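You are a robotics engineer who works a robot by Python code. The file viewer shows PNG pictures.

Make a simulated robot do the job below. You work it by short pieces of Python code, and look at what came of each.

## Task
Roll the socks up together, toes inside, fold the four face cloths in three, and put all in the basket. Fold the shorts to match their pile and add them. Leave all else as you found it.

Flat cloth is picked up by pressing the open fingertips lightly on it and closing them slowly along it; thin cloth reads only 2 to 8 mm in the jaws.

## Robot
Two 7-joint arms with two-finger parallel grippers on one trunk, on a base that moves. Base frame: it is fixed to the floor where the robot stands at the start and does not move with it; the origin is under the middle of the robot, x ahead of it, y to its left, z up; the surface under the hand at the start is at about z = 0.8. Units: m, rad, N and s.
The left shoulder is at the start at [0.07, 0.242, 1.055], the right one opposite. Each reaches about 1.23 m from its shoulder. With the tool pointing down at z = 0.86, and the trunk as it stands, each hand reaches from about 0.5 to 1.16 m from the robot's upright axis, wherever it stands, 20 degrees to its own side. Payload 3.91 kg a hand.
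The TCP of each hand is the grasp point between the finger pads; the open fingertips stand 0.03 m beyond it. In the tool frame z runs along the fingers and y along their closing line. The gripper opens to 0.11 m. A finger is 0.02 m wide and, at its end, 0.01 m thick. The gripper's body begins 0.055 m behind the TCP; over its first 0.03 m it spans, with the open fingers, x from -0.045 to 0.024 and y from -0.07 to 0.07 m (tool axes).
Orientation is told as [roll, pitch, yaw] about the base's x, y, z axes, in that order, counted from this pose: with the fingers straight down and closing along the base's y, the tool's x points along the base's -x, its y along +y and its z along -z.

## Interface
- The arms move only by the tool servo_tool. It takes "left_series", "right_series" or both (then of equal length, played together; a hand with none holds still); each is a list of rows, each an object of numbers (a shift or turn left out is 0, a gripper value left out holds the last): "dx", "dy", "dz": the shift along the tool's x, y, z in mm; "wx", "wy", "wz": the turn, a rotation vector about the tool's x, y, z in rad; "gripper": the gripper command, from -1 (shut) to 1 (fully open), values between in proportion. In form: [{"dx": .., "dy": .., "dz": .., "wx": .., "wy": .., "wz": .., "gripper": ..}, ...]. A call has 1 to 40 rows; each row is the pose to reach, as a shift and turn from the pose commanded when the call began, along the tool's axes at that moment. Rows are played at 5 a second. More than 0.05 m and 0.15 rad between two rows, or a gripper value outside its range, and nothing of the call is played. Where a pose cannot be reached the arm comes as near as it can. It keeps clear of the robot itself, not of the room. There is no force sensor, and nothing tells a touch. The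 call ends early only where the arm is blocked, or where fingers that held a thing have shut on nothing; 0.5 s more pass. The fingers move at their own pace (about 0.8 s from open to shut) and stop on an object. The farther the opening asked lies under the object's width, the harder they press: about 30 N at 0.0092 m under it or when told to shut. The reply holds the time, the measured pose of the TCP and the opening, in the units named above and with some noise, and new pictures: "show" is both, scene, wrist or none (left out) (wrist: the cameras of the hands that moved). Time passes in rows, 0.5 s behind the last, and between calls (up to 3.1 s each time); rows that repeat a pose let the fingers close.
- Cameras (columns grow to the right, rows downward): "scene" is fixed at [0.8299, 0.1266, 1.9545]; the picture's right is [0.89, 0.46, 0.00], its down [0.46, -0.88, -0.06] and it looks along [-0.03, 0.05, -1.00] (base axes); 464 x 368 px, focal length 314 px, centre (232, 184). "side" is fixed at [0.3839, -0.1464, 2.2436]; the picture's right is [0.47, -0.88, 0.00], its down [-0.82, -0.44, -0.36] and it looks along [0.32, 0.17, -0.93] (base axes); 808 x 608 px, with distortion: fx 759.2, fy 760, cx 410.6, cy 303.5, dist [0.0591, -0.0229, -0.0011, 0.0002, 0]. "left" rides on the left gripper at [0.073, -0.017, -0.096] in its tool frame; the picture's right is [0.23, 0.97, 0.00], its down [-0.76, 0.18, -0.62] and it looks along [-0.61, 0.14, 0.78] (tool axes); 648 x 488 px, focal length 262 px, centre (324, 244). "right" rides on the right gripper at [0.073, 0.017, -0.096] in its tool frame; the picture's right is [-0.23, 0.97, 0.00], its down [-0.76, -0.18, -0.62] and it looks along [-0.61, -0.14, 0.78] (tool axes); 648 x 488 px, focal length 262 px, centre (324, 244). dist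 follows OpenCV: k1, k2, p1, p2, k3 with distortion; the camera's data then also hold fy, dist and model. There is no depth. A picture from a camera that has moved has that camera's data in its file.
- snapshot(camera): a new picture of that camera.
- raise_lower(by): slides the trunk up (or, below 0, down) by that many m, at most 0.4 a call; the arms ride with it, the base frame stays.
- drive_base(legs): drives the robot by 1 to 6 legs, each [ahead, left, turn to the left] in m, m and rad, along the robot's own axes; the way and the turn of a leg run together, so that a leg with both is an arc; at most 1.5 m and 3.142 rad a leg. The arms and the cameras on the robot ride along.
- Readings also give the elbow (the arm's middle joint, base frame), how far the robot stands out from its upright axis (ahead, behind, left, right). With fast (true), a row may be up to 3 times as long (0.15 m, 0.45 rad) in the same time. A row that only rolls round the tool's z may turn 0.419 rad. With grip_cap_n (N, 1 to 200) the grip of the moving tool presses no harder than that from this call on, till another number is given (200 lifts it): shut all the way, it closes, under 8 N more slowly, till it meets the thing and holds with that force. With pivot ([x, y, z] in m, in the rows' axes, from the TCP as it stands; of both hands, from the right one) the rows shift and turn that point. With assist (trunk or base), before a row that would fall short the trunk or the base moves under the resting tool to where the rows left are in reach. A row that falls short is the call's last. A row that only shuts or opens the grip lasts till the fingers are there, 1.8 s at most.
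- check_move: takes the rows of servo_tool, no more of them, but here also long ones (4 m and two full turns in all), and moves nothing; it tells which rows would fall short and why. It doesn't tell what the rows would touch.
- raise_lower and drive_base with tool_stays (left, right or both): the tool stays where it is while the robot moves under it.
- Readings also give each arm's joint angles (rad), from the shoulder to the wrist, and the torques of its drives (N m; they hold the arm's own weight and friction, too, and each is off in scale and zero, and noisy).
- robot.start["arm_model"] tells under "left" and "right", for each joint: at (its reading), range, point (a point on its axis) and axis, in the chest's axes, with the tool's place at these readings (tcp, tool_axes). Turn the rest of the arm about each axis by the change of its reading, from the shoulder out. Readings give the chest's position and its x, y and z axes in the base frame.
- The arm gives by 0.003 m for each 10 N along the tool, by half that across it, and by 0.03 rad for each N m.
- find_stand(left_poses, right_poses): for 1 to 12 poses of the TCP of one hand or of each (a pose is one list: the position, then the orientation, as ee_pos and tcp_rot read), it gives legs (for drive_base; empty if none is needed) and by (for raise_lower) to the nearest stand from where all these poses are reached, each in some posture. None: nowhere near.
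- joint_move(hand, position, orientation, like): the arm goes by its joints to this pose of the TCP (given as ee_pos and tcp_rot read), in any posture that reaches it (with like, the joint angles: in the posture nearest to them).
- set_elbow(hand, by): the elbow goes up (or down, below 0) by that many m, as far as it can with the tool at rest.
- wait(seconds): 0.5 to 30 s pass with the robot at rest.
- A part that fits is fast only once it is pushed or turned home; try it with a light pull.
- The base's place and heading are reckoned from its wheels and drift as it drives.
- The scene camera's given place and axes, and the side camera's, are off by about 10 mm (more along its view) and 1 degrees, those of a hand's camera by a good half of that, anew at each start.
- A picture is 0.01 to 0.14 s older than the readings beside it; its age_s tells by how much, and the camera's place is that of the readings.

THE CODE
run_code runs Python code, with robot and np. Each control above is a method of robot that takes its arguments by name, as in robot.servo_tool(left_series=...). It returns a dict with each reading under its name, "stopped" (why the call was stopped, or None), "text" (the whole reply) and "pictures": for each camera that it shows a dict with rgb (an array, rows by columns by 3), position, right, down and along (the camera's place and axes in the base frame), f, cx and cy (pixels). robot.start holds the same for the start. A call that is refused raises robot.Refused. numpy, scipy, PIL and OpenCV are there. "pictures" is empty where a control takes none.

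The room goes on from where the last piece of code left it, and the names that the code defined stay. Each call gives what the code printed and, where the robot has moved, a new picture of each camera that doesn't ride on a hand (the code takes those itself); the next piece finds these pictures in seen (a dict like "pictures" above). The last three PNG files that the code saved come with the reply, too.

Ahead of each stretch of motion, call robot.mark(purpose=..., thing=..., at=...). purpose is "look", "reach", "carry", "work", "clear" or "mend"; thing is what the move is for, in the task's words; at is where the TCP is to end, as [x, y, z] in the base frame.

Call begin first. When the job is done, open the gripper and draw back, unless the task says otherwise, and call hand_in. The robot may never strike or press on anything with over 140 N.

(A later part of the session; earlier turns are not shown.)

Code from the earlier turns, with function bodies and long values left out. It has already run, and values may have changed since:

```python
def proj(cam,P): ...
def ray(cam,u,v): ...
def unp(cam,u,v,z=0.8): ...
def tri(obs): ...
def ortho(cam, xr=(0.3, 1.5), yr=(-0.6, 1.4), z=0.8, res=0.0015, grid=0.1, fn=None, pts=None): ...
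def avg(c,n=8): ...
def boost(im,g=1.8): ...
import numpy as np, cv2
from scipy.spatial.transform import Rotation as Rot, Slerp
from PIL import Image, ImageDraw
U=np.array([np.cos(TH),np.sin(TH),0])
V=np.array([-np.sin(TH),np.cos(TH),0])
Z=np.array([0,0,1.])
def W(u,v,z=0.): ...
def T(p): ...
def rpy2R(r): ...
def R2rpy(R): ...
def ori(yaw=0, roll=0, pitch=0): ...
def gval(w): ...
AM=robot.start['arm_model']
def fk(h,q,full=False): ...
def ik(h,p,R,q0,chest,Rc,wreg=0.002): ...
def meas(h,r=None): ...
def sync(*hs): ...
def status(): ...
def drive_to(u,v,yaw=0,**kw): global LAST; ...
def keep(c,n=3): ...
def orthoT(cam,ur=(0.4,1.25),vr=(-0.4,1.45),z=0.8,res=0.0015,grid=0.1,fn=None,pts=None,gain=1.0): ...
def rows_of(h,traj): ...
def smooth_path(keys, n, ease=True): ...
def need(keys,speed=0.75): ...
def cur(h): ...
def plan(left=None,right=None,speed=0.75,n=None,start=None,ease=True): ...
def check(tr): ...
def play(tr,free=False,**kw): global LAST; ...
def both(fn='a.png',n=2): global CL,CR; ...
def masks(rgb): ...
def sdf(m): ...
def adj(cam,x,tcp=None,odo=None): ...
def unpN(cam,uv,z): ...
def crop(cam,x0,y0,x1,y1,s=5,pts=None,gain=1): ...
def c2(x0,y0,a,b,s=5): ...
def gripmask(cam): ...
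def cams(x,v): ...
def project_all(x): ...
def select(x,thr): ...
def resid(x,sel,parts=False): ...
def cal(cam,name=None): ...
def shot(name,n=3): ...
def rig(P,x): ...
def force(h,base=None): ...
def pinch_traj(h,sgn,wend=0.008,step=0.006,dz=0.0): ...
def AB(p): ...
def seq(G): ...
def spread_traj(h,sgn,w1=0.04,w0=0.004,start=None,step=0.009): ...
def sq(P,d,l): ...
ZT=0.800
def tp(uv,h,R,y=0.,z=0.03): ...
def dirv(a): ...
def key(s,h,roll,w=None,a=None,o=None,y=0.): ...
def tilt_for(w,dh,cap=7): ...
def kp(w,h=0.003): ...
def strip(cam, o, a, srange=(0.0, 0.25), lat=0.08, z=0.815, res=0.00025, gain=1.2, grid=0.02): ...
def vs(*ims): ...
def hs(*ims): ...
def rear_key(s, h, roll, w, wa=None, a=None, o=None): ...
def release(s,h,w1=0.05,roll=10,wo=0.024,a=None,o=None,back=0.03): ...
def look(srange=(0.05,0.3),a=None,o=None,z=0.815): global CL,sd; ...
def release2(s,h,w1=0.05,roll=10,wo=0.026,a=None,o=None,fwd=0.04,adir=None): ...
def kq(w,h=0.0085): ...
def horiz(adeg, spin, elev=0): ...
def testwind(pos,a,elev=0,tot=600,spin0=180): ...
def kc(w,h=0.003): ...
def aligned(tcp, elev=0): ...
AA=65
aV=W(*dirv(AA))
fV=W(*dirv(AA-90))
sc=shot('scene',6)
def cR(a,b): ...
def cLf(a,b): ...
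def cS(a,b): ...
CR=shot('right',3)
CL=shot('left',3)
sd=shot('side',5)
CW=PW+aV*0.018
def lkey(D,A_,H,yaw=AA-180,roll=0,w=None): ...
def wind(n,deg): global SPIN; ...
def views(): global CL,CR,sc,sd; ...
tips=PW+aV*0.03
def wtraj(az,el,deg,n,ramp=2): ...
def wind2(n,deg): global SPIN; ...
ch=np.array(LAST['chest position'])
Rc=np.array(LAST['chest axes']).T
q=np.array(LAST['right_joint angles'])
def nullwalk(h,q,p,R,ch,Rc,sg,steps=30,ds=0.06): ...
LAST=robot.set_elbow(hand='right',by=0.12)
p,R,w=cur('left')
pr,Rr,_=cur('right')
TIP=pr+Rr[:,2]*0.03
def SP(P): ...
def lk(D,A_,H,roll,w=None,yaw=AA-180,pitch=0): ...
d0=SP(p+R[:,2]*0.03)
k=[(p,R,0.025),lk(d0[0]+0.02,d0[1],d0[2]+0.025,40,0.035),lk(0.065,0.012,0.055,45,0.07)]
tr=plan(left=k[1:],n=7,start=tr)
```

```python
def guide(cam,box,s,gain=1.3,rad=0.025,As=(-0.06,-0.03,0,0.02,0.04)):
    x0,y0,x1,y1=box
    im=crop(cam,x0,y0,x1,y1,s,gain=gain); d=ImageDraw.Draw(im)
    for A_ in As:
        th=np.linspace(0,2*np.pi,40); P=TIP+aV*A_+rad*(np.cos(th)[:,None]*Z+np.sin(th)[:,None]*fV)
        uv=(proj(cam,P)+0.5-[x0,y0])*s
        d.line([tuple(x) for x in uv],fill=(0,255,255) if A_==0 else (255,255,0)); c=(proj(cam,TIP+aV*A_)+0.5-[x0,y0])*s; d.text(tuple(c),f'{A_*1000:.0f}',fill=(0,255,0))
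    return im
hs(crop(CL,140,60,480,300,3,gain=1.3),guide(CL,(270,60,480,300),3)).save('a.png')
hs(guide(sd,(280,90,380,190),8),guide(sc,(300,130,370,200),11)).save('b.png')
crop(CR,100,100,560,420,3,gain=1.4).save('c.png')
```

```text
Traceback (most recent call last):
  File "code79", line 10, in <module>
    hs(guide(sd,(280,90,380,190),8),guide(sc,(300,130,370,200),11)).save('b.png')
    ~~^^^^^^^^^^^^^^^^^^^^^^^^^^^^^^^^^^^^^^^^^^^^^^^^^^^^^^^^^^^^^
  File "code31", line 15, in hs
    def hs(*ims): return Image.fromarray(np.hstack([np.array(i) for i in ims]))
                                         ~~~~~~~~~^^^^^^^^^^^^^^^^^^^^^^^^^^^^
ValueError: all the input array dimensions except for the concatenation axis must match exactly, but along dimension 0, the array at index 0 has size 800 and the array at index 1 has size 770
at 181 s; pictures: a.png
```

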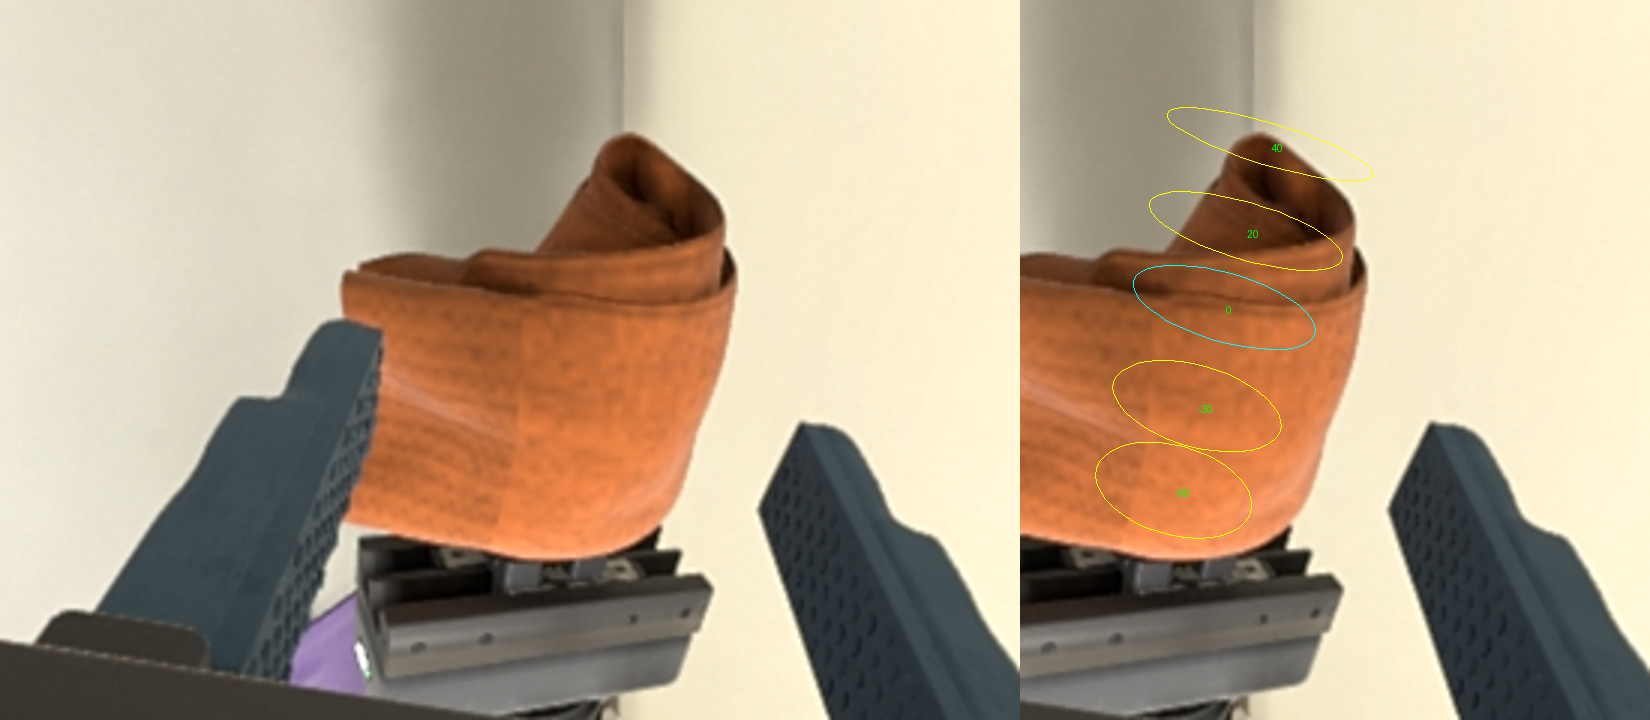

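```python
def hs(*ims):
    a=[np.array(i) for i in ims]; H=max(x.shape[0] for x in a)
    return Image.fromarray(np.hstack([np.pad(x,((0,H-x.shape[0]),(0,0),(0,0))) for x in a]))
def vs(*ims):
    a=[np.array(i) for i in ims]; H=max(x.shape[1] for x in a)
    return Image.fromarray(np.vstack([np.pad(x,((0,0),(0,H-x.shape[1]),(0,0))) for x in a]))
hs(guide(sd,(280,90,380,190),8),guide(sc,(300,130,370,200),11)).save('b.png')
guide(CR,(100,100,560,420),3,gain=1.4).save('c.png')
```

```text
at 181 s; pictures: b.png, c.png
```

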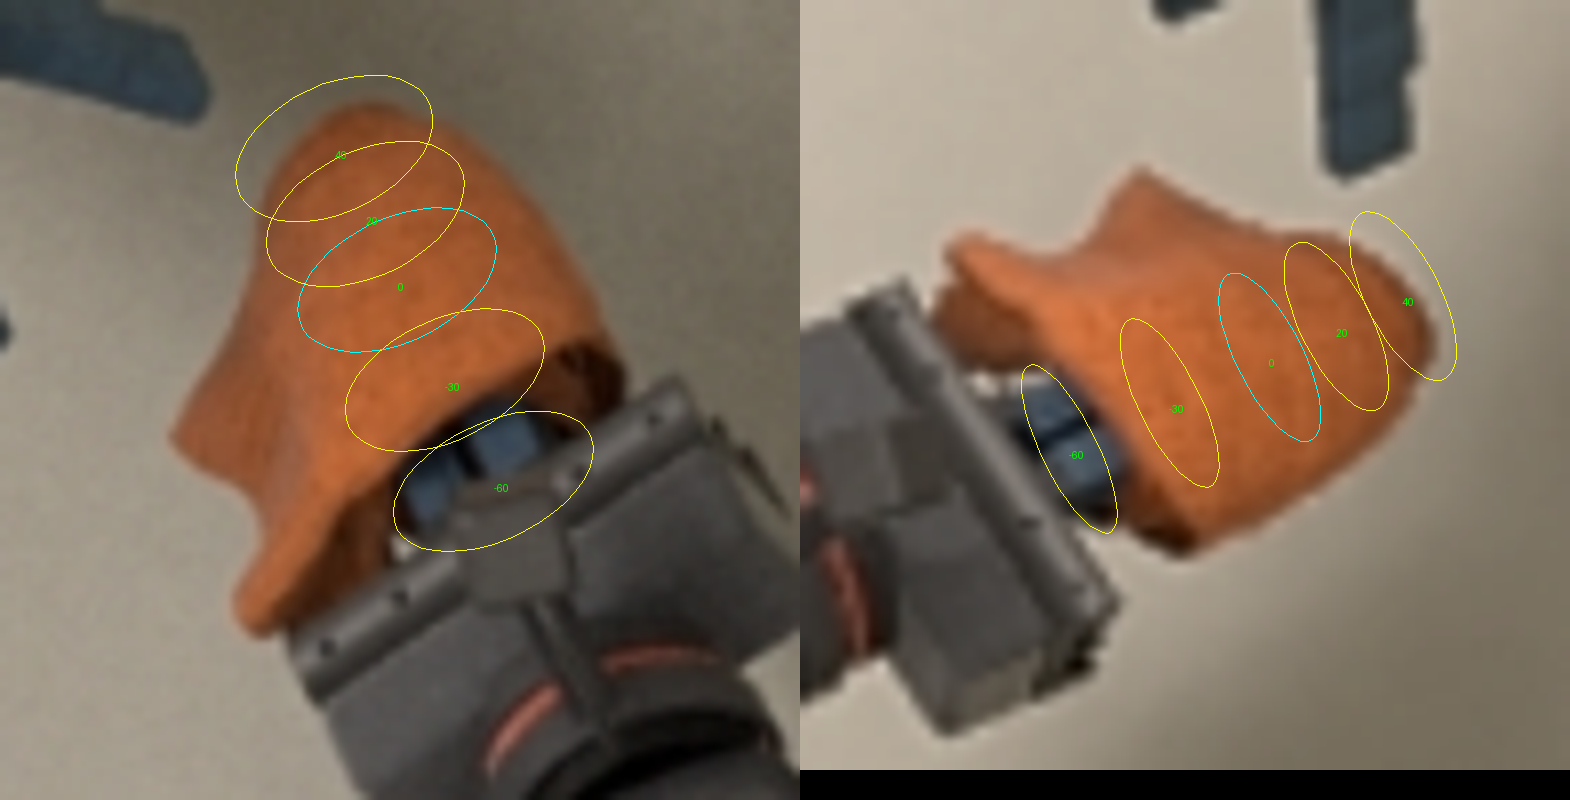

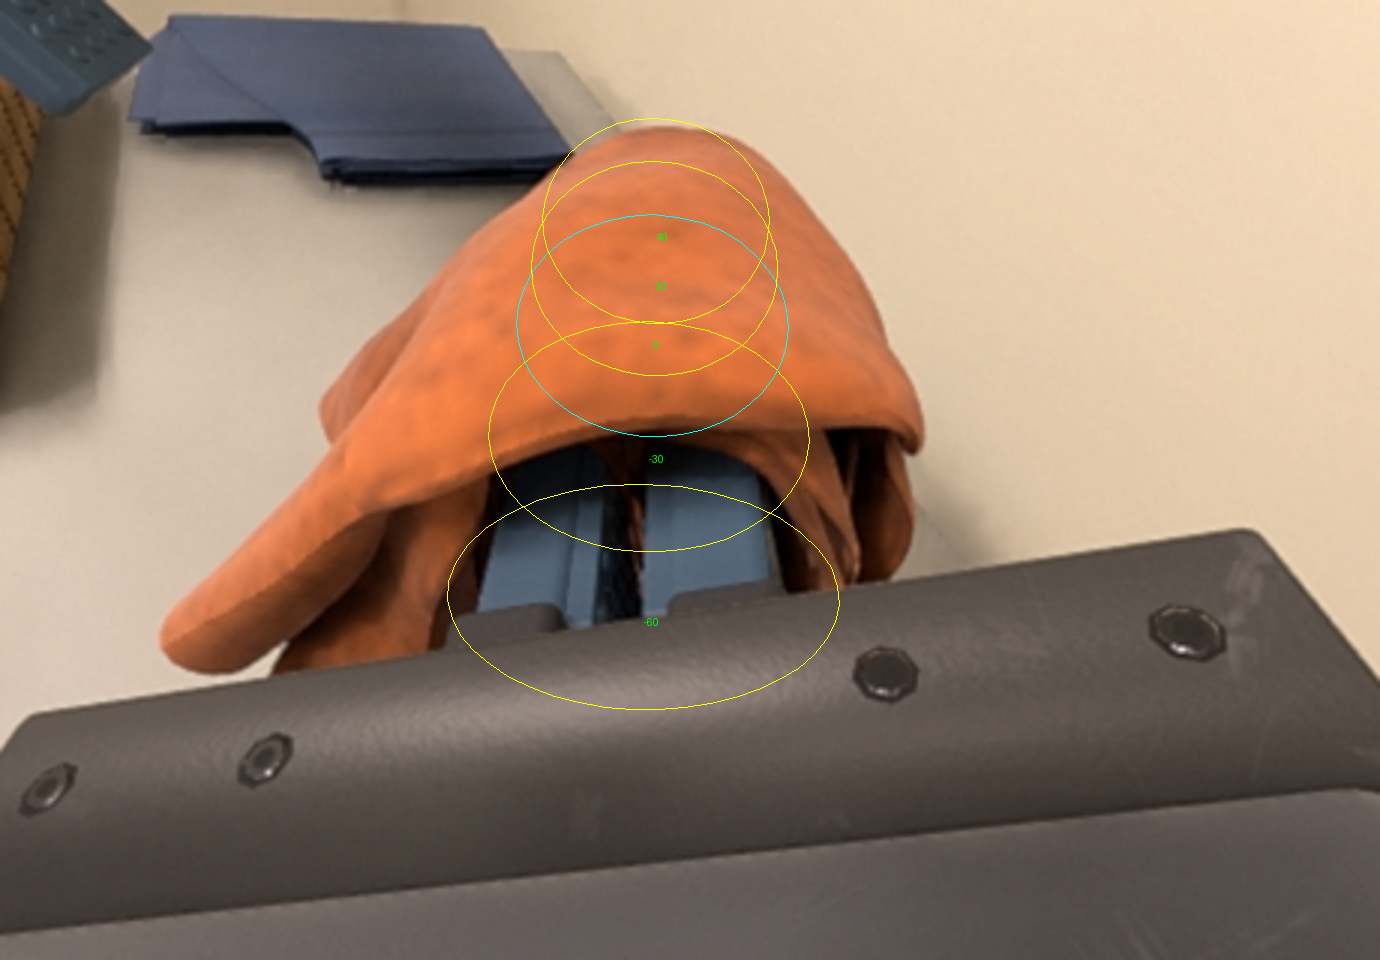

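```python
def t4(**k):
    ob=[]
    if 'L' in k: ob.append((CL,*c2(140,60,*k['L'],3)))
    if 'R' in k: ob.append((CR,*c2(100,100,*k['R'],3)))
    if 'S' in k: ob.append((sd,*c2(280,90,*k['S'],8)))
    if 'C' in k: ob.append((sc,*c2(300,130,k['C'][0]-800,k['C'][1],11)))
    P,e=tri(ob); return (SP(P)*1000).round(0),np.round(e,1)
print('cuff far',t4(L=(345,275),R=(322,405),S=(172,435),C=(1140,170)))
print('cuff near',t4(R=(175,640),S=(250,625),C=(955,245)))
print('cone tip',t4(L=(628,135),S=(370,103),C=(1435,345)))
print('front near',t4(R=(922,435),S=(600,335),C=(1200,540)))
print(SP(CL['position'])*1000)
# rays of the left camera hitting cylinder top
for nm,px in dict(outer_edge_top=(715,295),outer_edge_mid=(620,305),second_top=(715,232),second_mid=(620,255),inner_low=(540,250)).items():
    d=ray(CL,*c2(140,60,*px,3)); 
    print(nm,[(SP(CL['position']+d*t)*1000).round(0).tolist() for t in (0.16,0.18,0.2,0.22)])
```

```text
cuff far (array([ 61.,   0., -28.]), array([2.8, 2.5, 0.3, 0.2]))
cuff near (array([ 64., -58., -23.]), array([1.9, 0.7, 0.2]))
cone tip (array([-12.,  44.,  -6.]), array([12.3,  3.8,  1.3]))
front near (array([-34., -45.,  22.]), array([5.9, 0.9, 0.5]))
[164.25   75.396 123.959]
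outer_edge_top [[31.0, 28.0, 50.0], [14.0, 22.0, 41.0], [-3.0, 16.0, 31.0], [-20.0, 10.0, 22.0]]
outer_edge_mid [[41.0, 21.0, 37.0], [26.0, 15.0, 26.0], [11.0, 8.0, 15.0], [-5.0, 1.0, 4.0]]
second_top [[30.0, 38.0, 45.0], [13.0, 33.0, 35.0], [-3.0, 29.0, 25.0], [-20.0, 24.0, 15.0]]
second_mid [[41.0, 30.0, 33.0], [25.0, 24.0, 22.0], [10.0, 18.0, 10.0], [-6.0, 13.0, -1.0]]
inner_low [[51.0, 27.0, 22.0], [37.0, 21.0, 9.0], [22.0, 15.0, -3.0], [8.0, 9.0, -16.0]]
at 181 s; pictures: none, as the robot has not moved
```

```python
k=[lk(0.035,0.0135,0.055,22,0.1),lk(0.009,0.0135,0.025,4,0.1),lk(0.007,0.0135,-0.018,0,0.095)]
tr=plan(left=k,n=9)
cl=[lk(0.007-0.007*min(1,i/4),0.0135,-0.018,0,w) for i,w in enumerate([0.08,0.065,0.05,0.04,0.03,0.02,0.0,0.0])]
tr['left']+=cl
check(tr)
robot.mark(purpose='reach',thing='socks',at=cl[-1][0].tolist())
play(tr,grip_cap_n=15); status(); views()
```

```text
every row is in reach
left T [0.95  0.626 1.034] err mm [-0.5 -1.7 -0.2] rot err [ 0.004 -0.    -0.   ] w 0.0413 q [ 2.1   0.42 -1.97  1.62  2.04 -1.4  -0.94]
right T [0.932 0.588 1.024] err mm [ 0.  -0.9 -0.3] rot err [-0.     0.002 -0.   ] w 0.004 q [ 1.43  0.86 -1.41  2.01  1.42 -0.18  2.81]
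clock 190.7 stopped None chest [0.163 0.612 1.056]
at 191 s; pictures: scene, side, a.png, b.png
```

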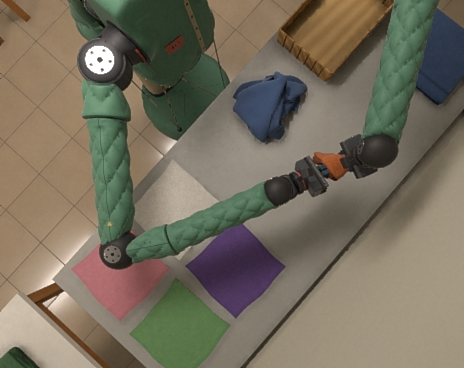

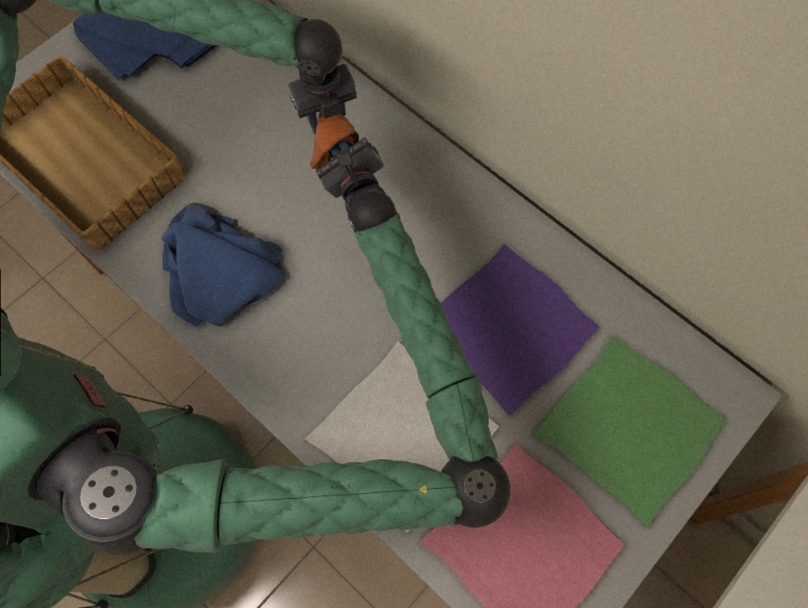

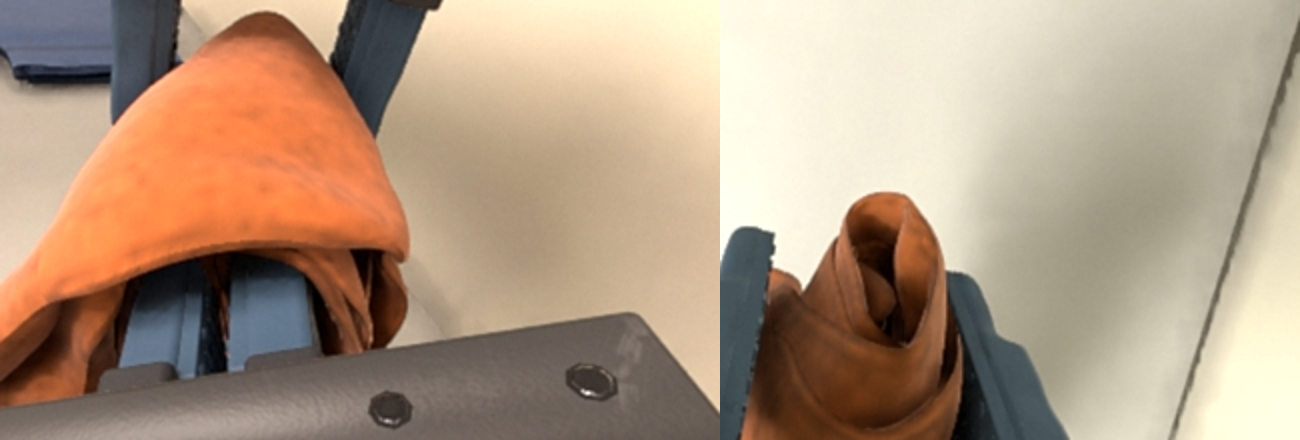

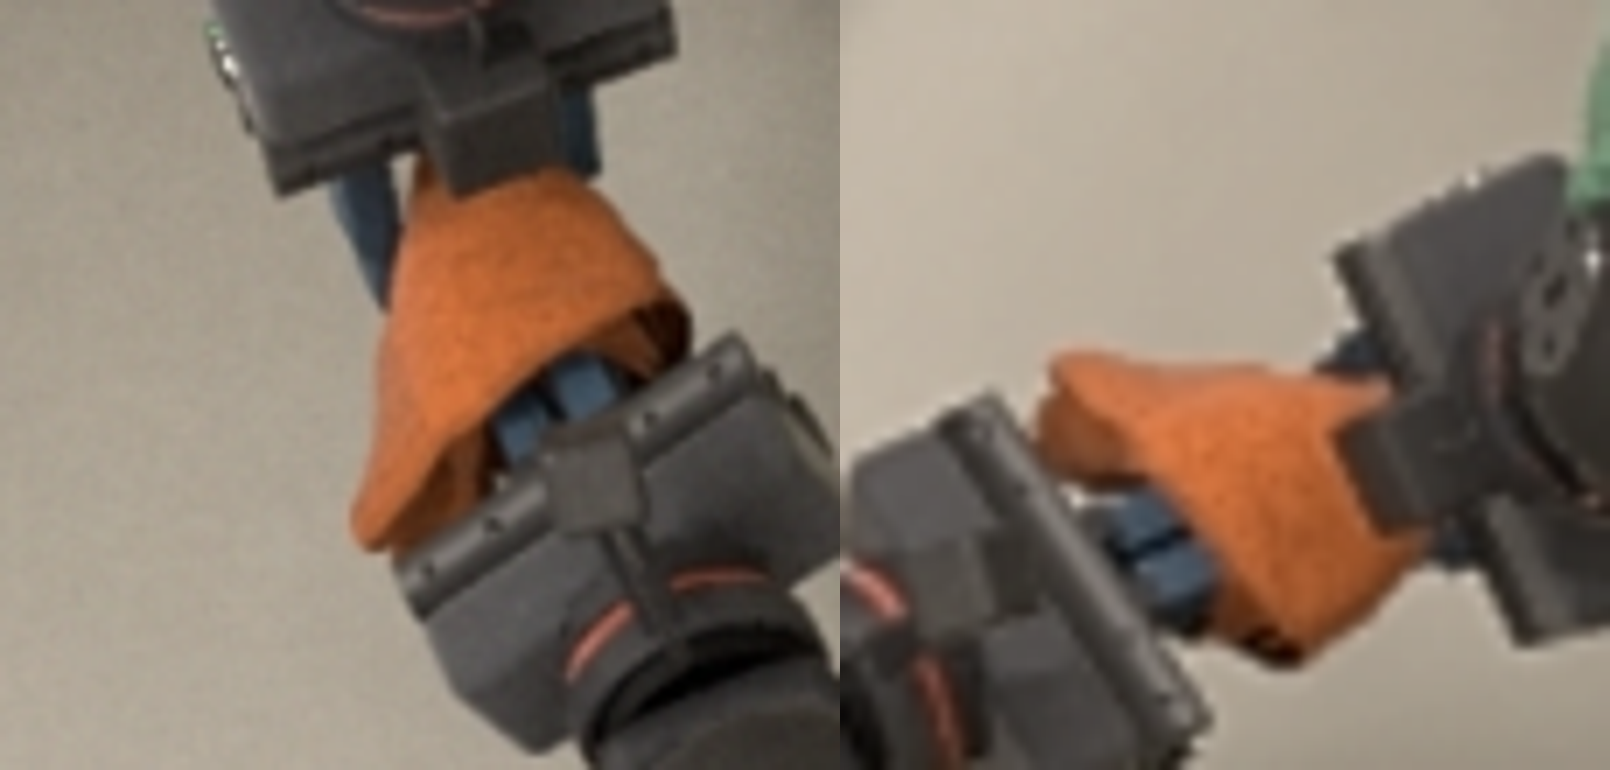

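```python
r=robot.snapshot(camera='left'); print(r['text'][:1500])
CL=shot('left',4)
hs(crop(CL,220,130,460,400,4,gain=1.7),guide(CL,(220,130,460,400),4,gain=1.7)).save('a.png')
guide(CR,(200,60,460,320),4,gain=1.4).save('b.png')
```

```text
taken
at 191 s; pictures: a.png, b.png
```

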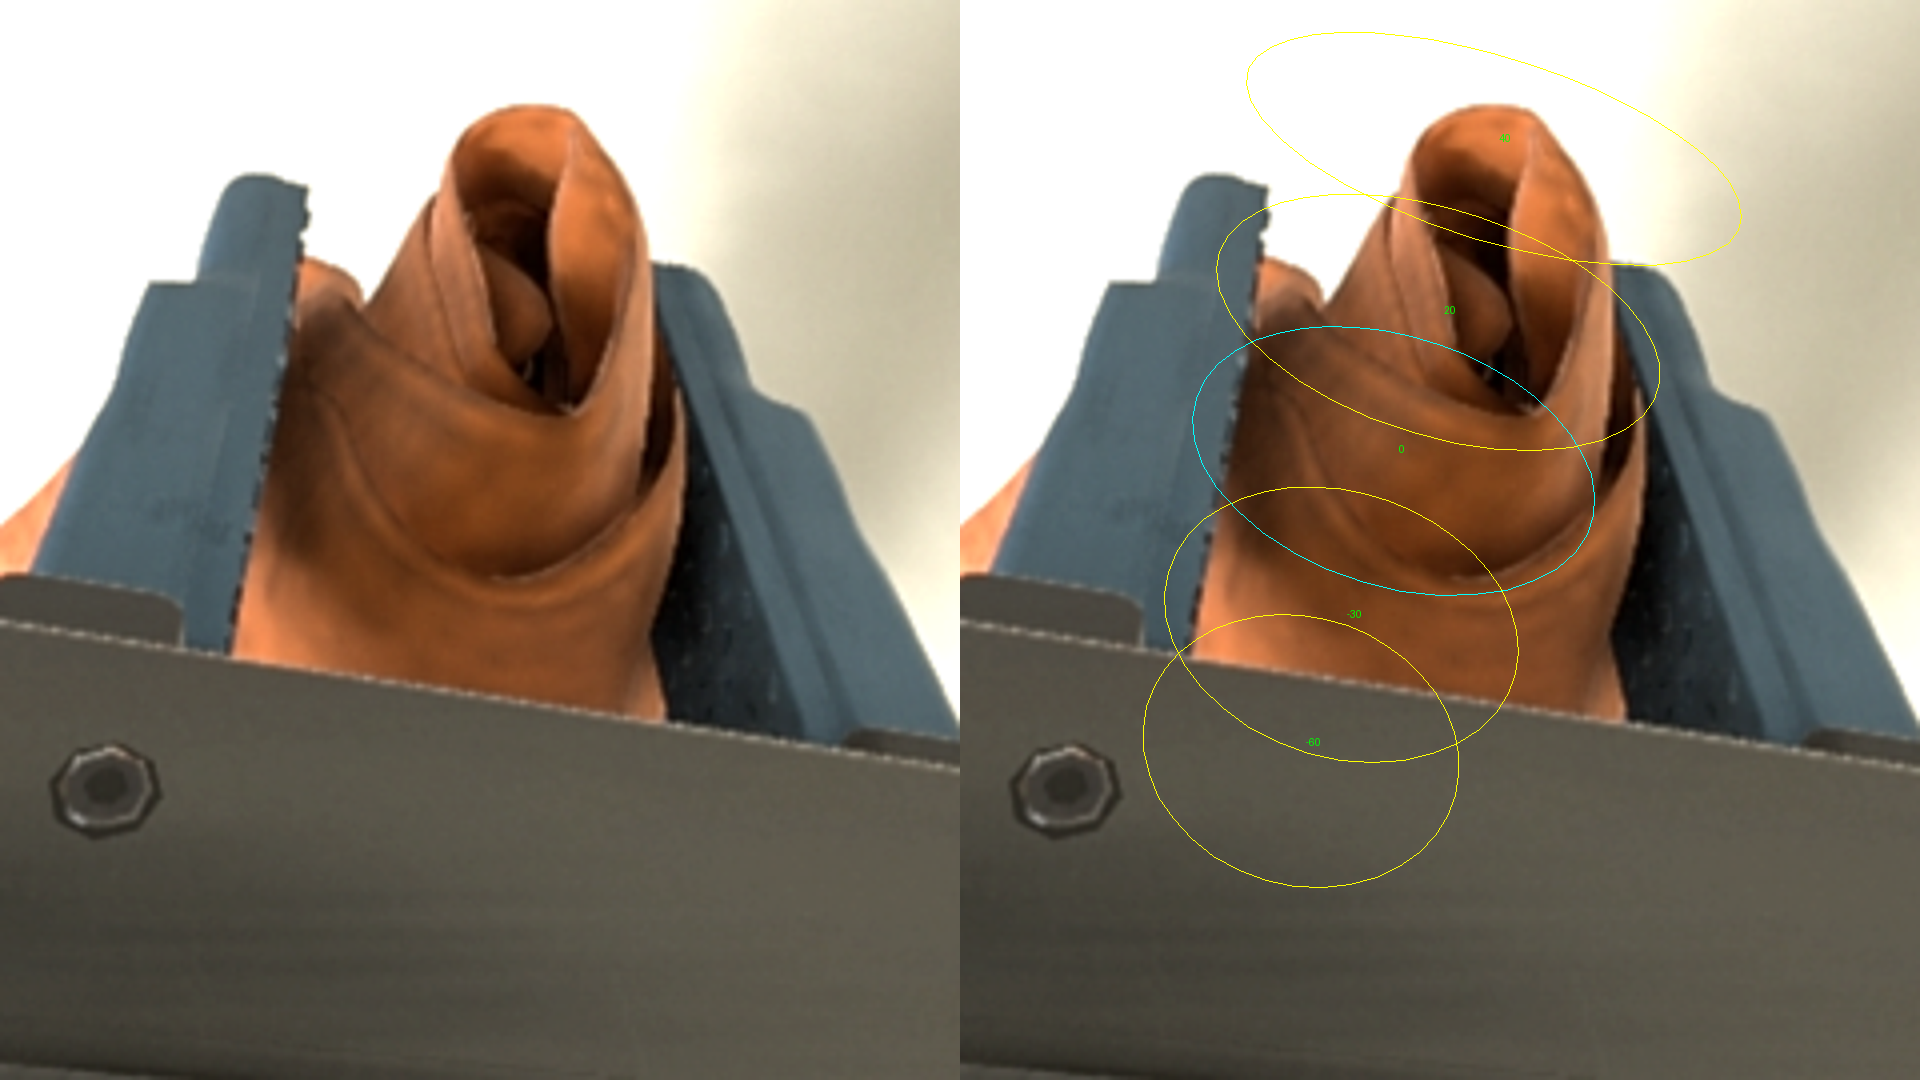

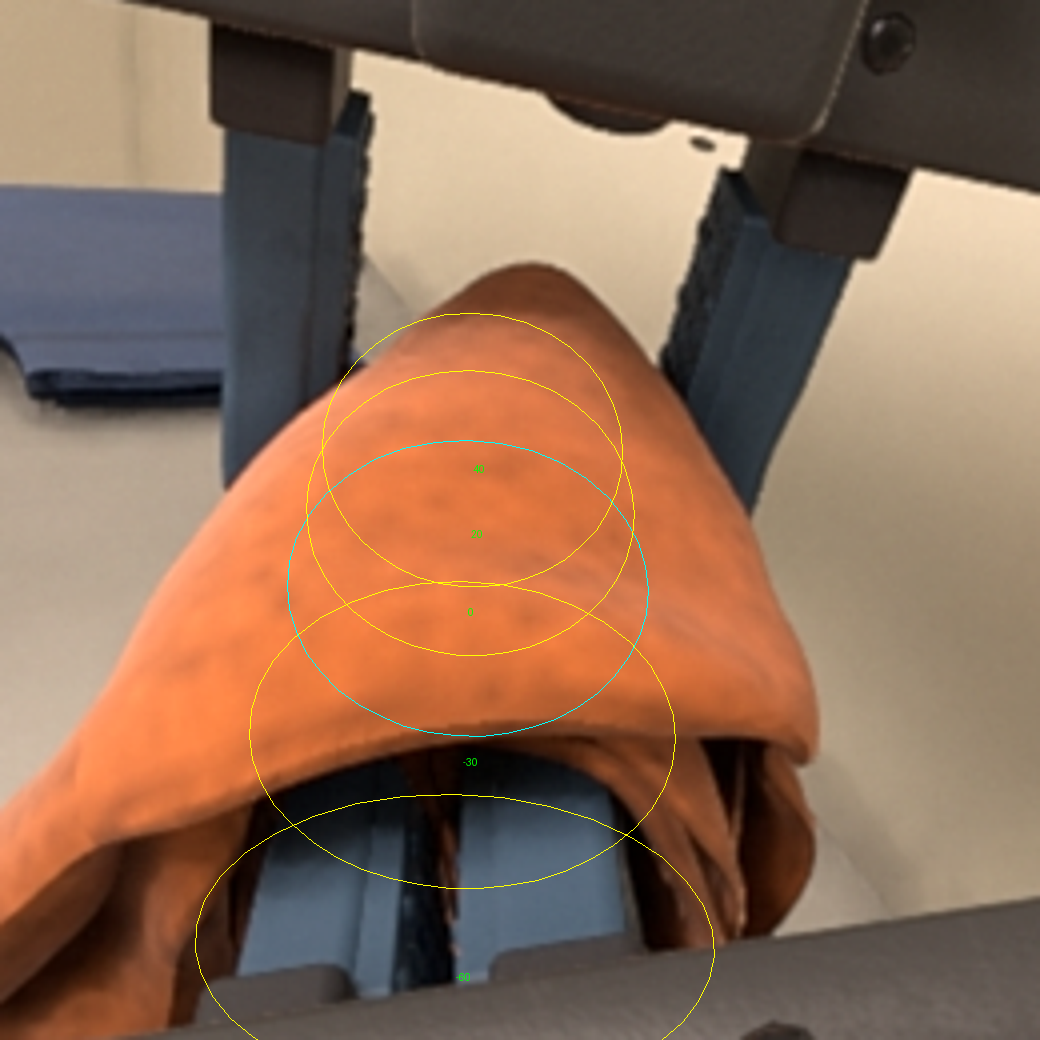

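```python
p,R,w=cur('right'); z=R[:,2]
tr={'right':[(p-z*d,R,None) for d in (0.002,0.005,0.008,0.011,0.012,0.012)]}
robot.mark(purpose='work',thing='socks',at=tr['right'][-1][0].tolist())
play(tr); status(); print(LAST['right_elbow'])
CL=shot('left',3);CR=shot('right',3)
hs(crop(CL,220,130,460,400,3,gain=1.5),guide(CR,(200,60,460,330),3,gain=1.4)).save('a.png')
```

```text
left T [0.95  0.627 1.034] err mm [-0.4 -1.3  0.3] rot err [ 0.005 -0.002  0.003] w 0.0186 q [ 2.1   0.42 -1.96  1.62  2.03 -1.4  -0.94]
right T [0.926 0.577 1.026] err mm [-0.3 -1.2  0.1] rot err [ 0.001  0.001 -0.002] w 0.0042 q [ 1.39  0.88 -1.36  2.03  1.46 -0.2   2.76]
clock 192.6 stopped None chest [0.163 0.612 1.056]
[0.564, -0.164, 0.998]
at 193 s; pictures: scene, side, a.png
```

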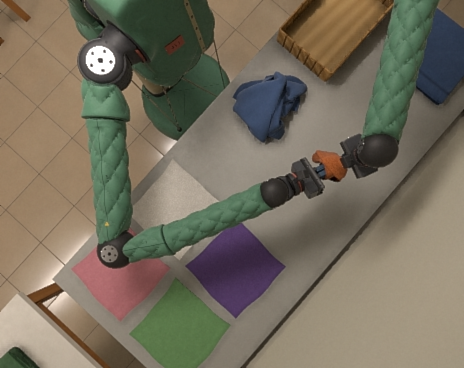

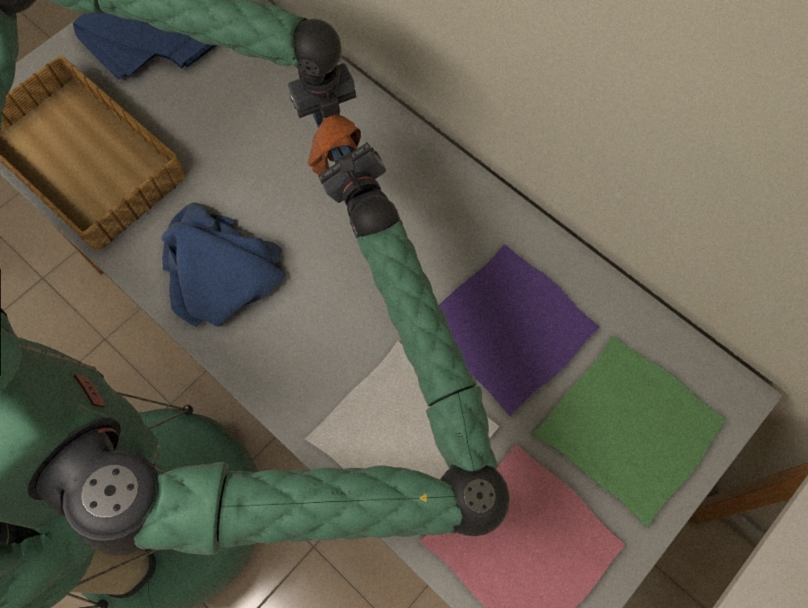

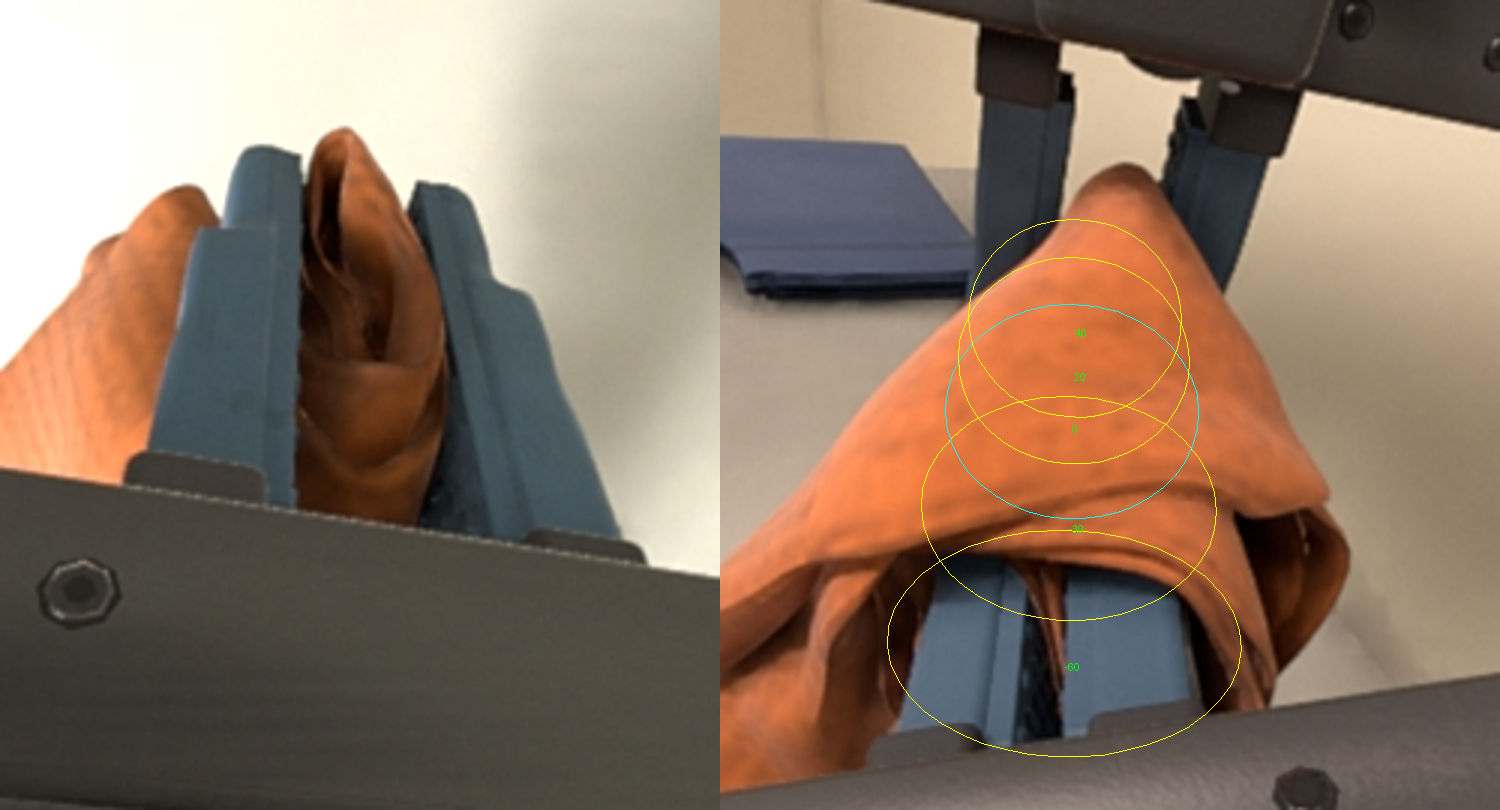

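```python
p,R,w=cur('right'); z=R[:,2]
tr={'right':[(p,R,0.0095)]+[(p-z*d,R,0.0095) for d in (0.004,0.014,0.028,0.044,0.060,0.072)]}
check(tr)
robot.mark(purpose='clear',thing='socks',at=tr['right'][-1][0].tolist())
play(tr); status(); print(LAST['right_elbow'])
views()
hs(crop(CL,160,130,460,400,3,gain=1.5),guide(CR,(200,60,460,330),3,gain=1.4)).save('a.png')
```

```text
every row is in reach
left T [0.95  0.626 1.034] err mm [-0.1 -1.8  0.1] rot err [ 0.007 -0.003  0.002] w 0.0117 q [ 2.09  0.42 -1.96  1.62  2.03 -1.4  -0.94]
right T [0.895 0.514 1.032] err mm [-0.4  0.4  0.2] rot err [-0.004 -0.001  0.002] w 0.0101 q [ 1.33  1.01 -1.27  2.1   1.74 -0.24  2.48]
clock 196.4 stopped None chest [0.162 0.612 1.056]
[0.499, -0.194, 0.991]
at 197 s; pictures: scene, side, b.png, a.png
```

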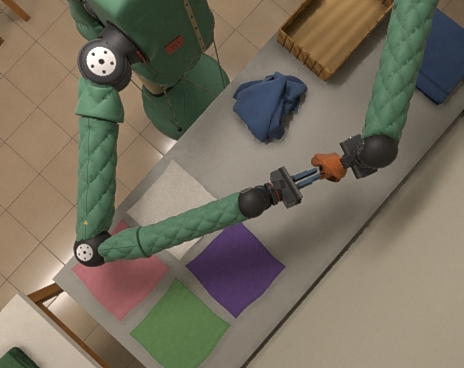

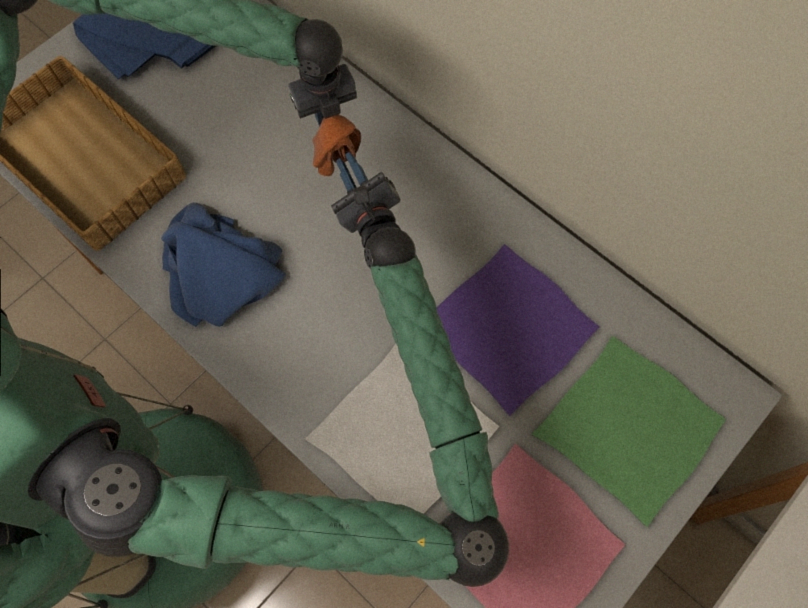

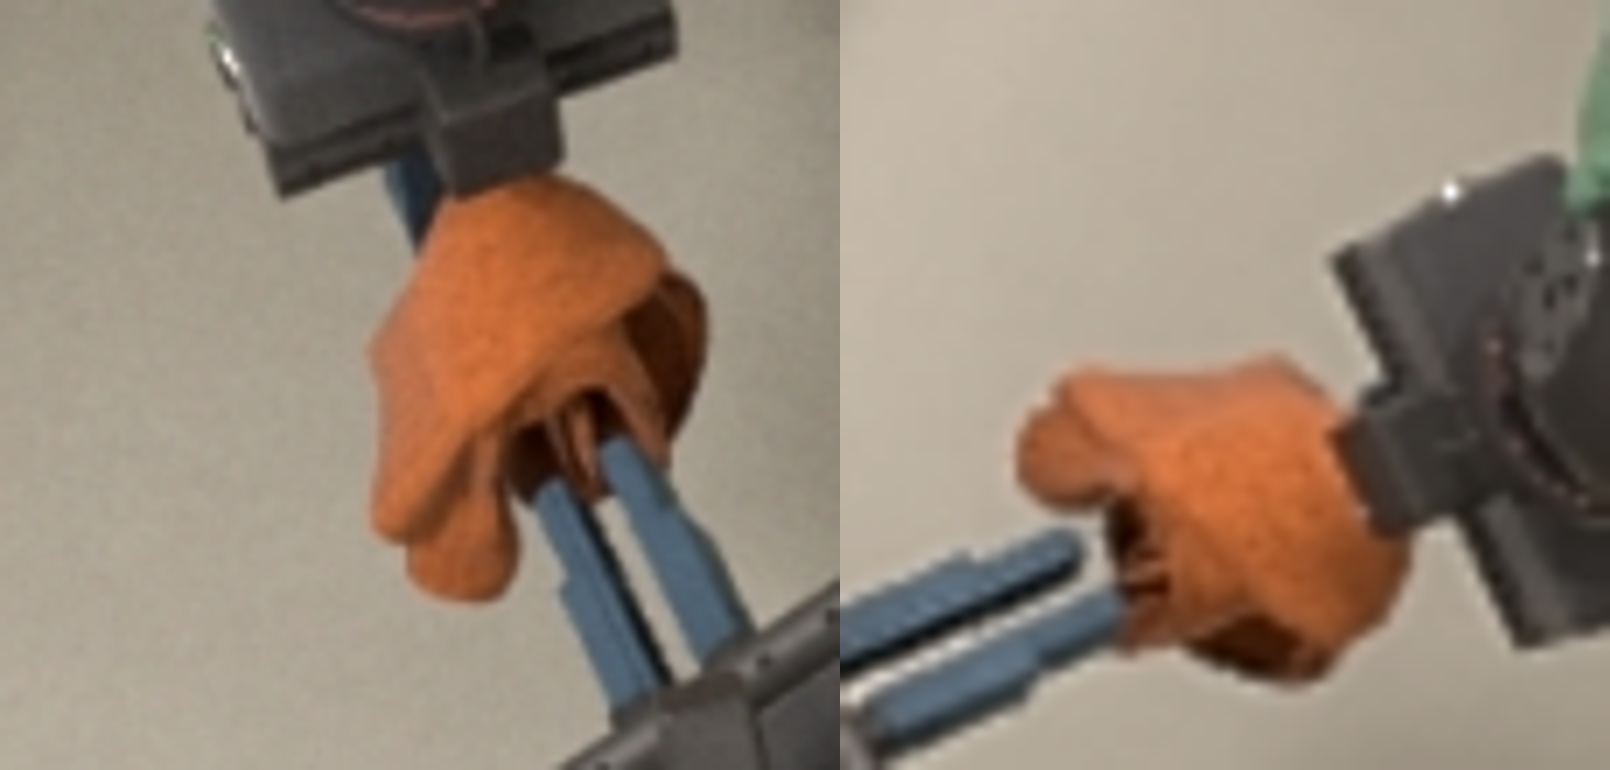

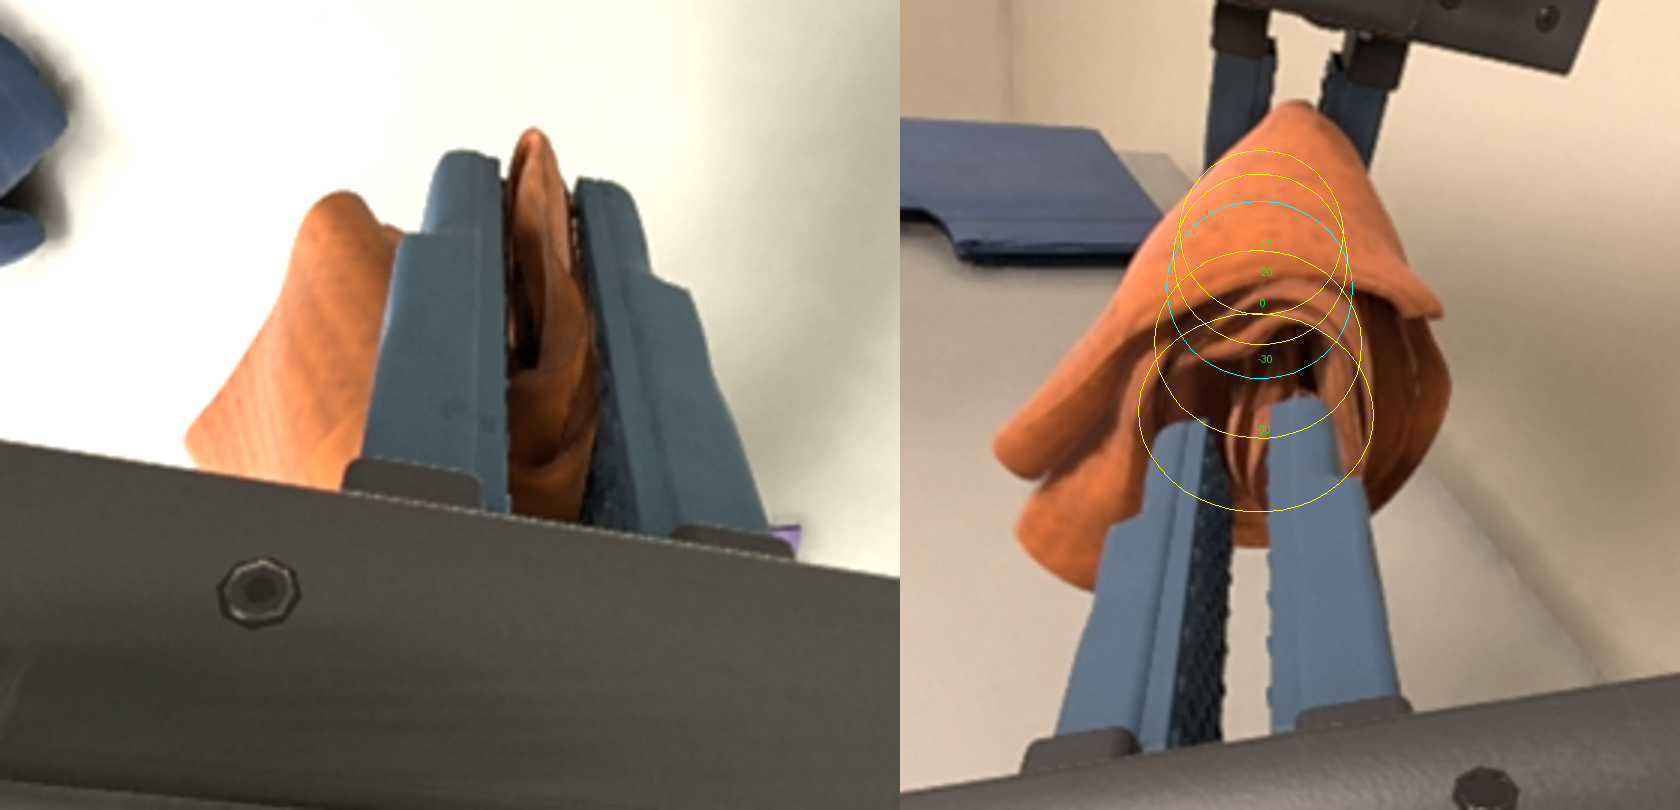

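```python
def lt(uv,h,roll,w=None,yaw=AA-180,pitch=0):
    R=ori(yaw,roll,pitch); return (W(uv[0],uv[1],ZT+h)-R[:,2]*0.03,R,w)
f2=dirv(AA-90)[:2]; a2=dirv(AA)[:2]
G=np.array([0.92,0.68])
kl=[lt(G+f2*0.072-a2*0.01,0.125,38),lt(G+f2*0.068,0.062,52),lt(G+f2*0.018,0.024,52),lt(G,0.020,52)]
p,R,w=cur('right')
kr=[(p-R[:,2]*0.03+Z*0.01,R,0.02),(W(0.83,0.44,1.0),horiz(66,-50,-40),0.05)]
tr=plan(left=kl,right=kr,n=16)
check(tr)
robot.mark(purpose='work',thing='socks',at=kl[-1][0].tolist())
play(tr); status(); print(LAST['right_elbow'],LAST['left_elbow'])
def views2(P,r=0.09,gain=1.4):
    global CR,CL,sd,sc
    CR=shot('right',3); CL=shot('left',3); sd=shot('side',6); sc=shot('scene',6)
    ims=[]
    for c in (CR,CL,sd,sc):
        uv=proj(c,P); d=np.linalg.norm(P-c['position']); f=c['f']; m=int(r*f/d)
        H_,W_=c['rgb'].shape[:2]; x0=int(np.clip(uv[0]-m,0,max(0,W_-2*m)));y0=int(np.clip(uv[1]-m,0,max(0,H_-2*m)))
        im=crop(c,x0,y0,min(x0+2*m,W_),min(y0+2*m,H_),1,gain=gain); s=700/(2*m)
        ims.append(im.resize((int(im.width*s),int(im.height*s)),Image.BICUBIC)); c['box']=(x0,y0,s)
    hs(ims[0],ims[1]).save('a.png'); hs(ims[2],ims[3]).save('b.png')
def px(c,a,b): x0,y0,s=c['box']; return (c,x0+a/s-0.5,y0+b/s-0.5)
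views2(W(*(G-a2*0.035),0.83))
```

```text
every row is in reach
left T [0.898 0.688 0.838] err mm [-0.3 -1.7 -0.6] rot err [ 0.003 -0.001  0.003] w 0.011 q [ 1.82  0.75 -2.07  2.18  0.52 -0.87 -0.06]
right T [0.829 0.441 1.   ] err mm [-0.8  0.8  0.2] rot err [-0.005  0.006 -0.002] w 0.0502 q [ 1.46  1.12 -1.28  2.18  1.72 -0.89  2.15]
clock 200.7 stopped None chest [0.161 0.613 1.057]
[0.451, -0.214, 1.037] [0.9, 1.016, 1.143]
at 201 s; pictures: scene, side, a.png, b.png
```

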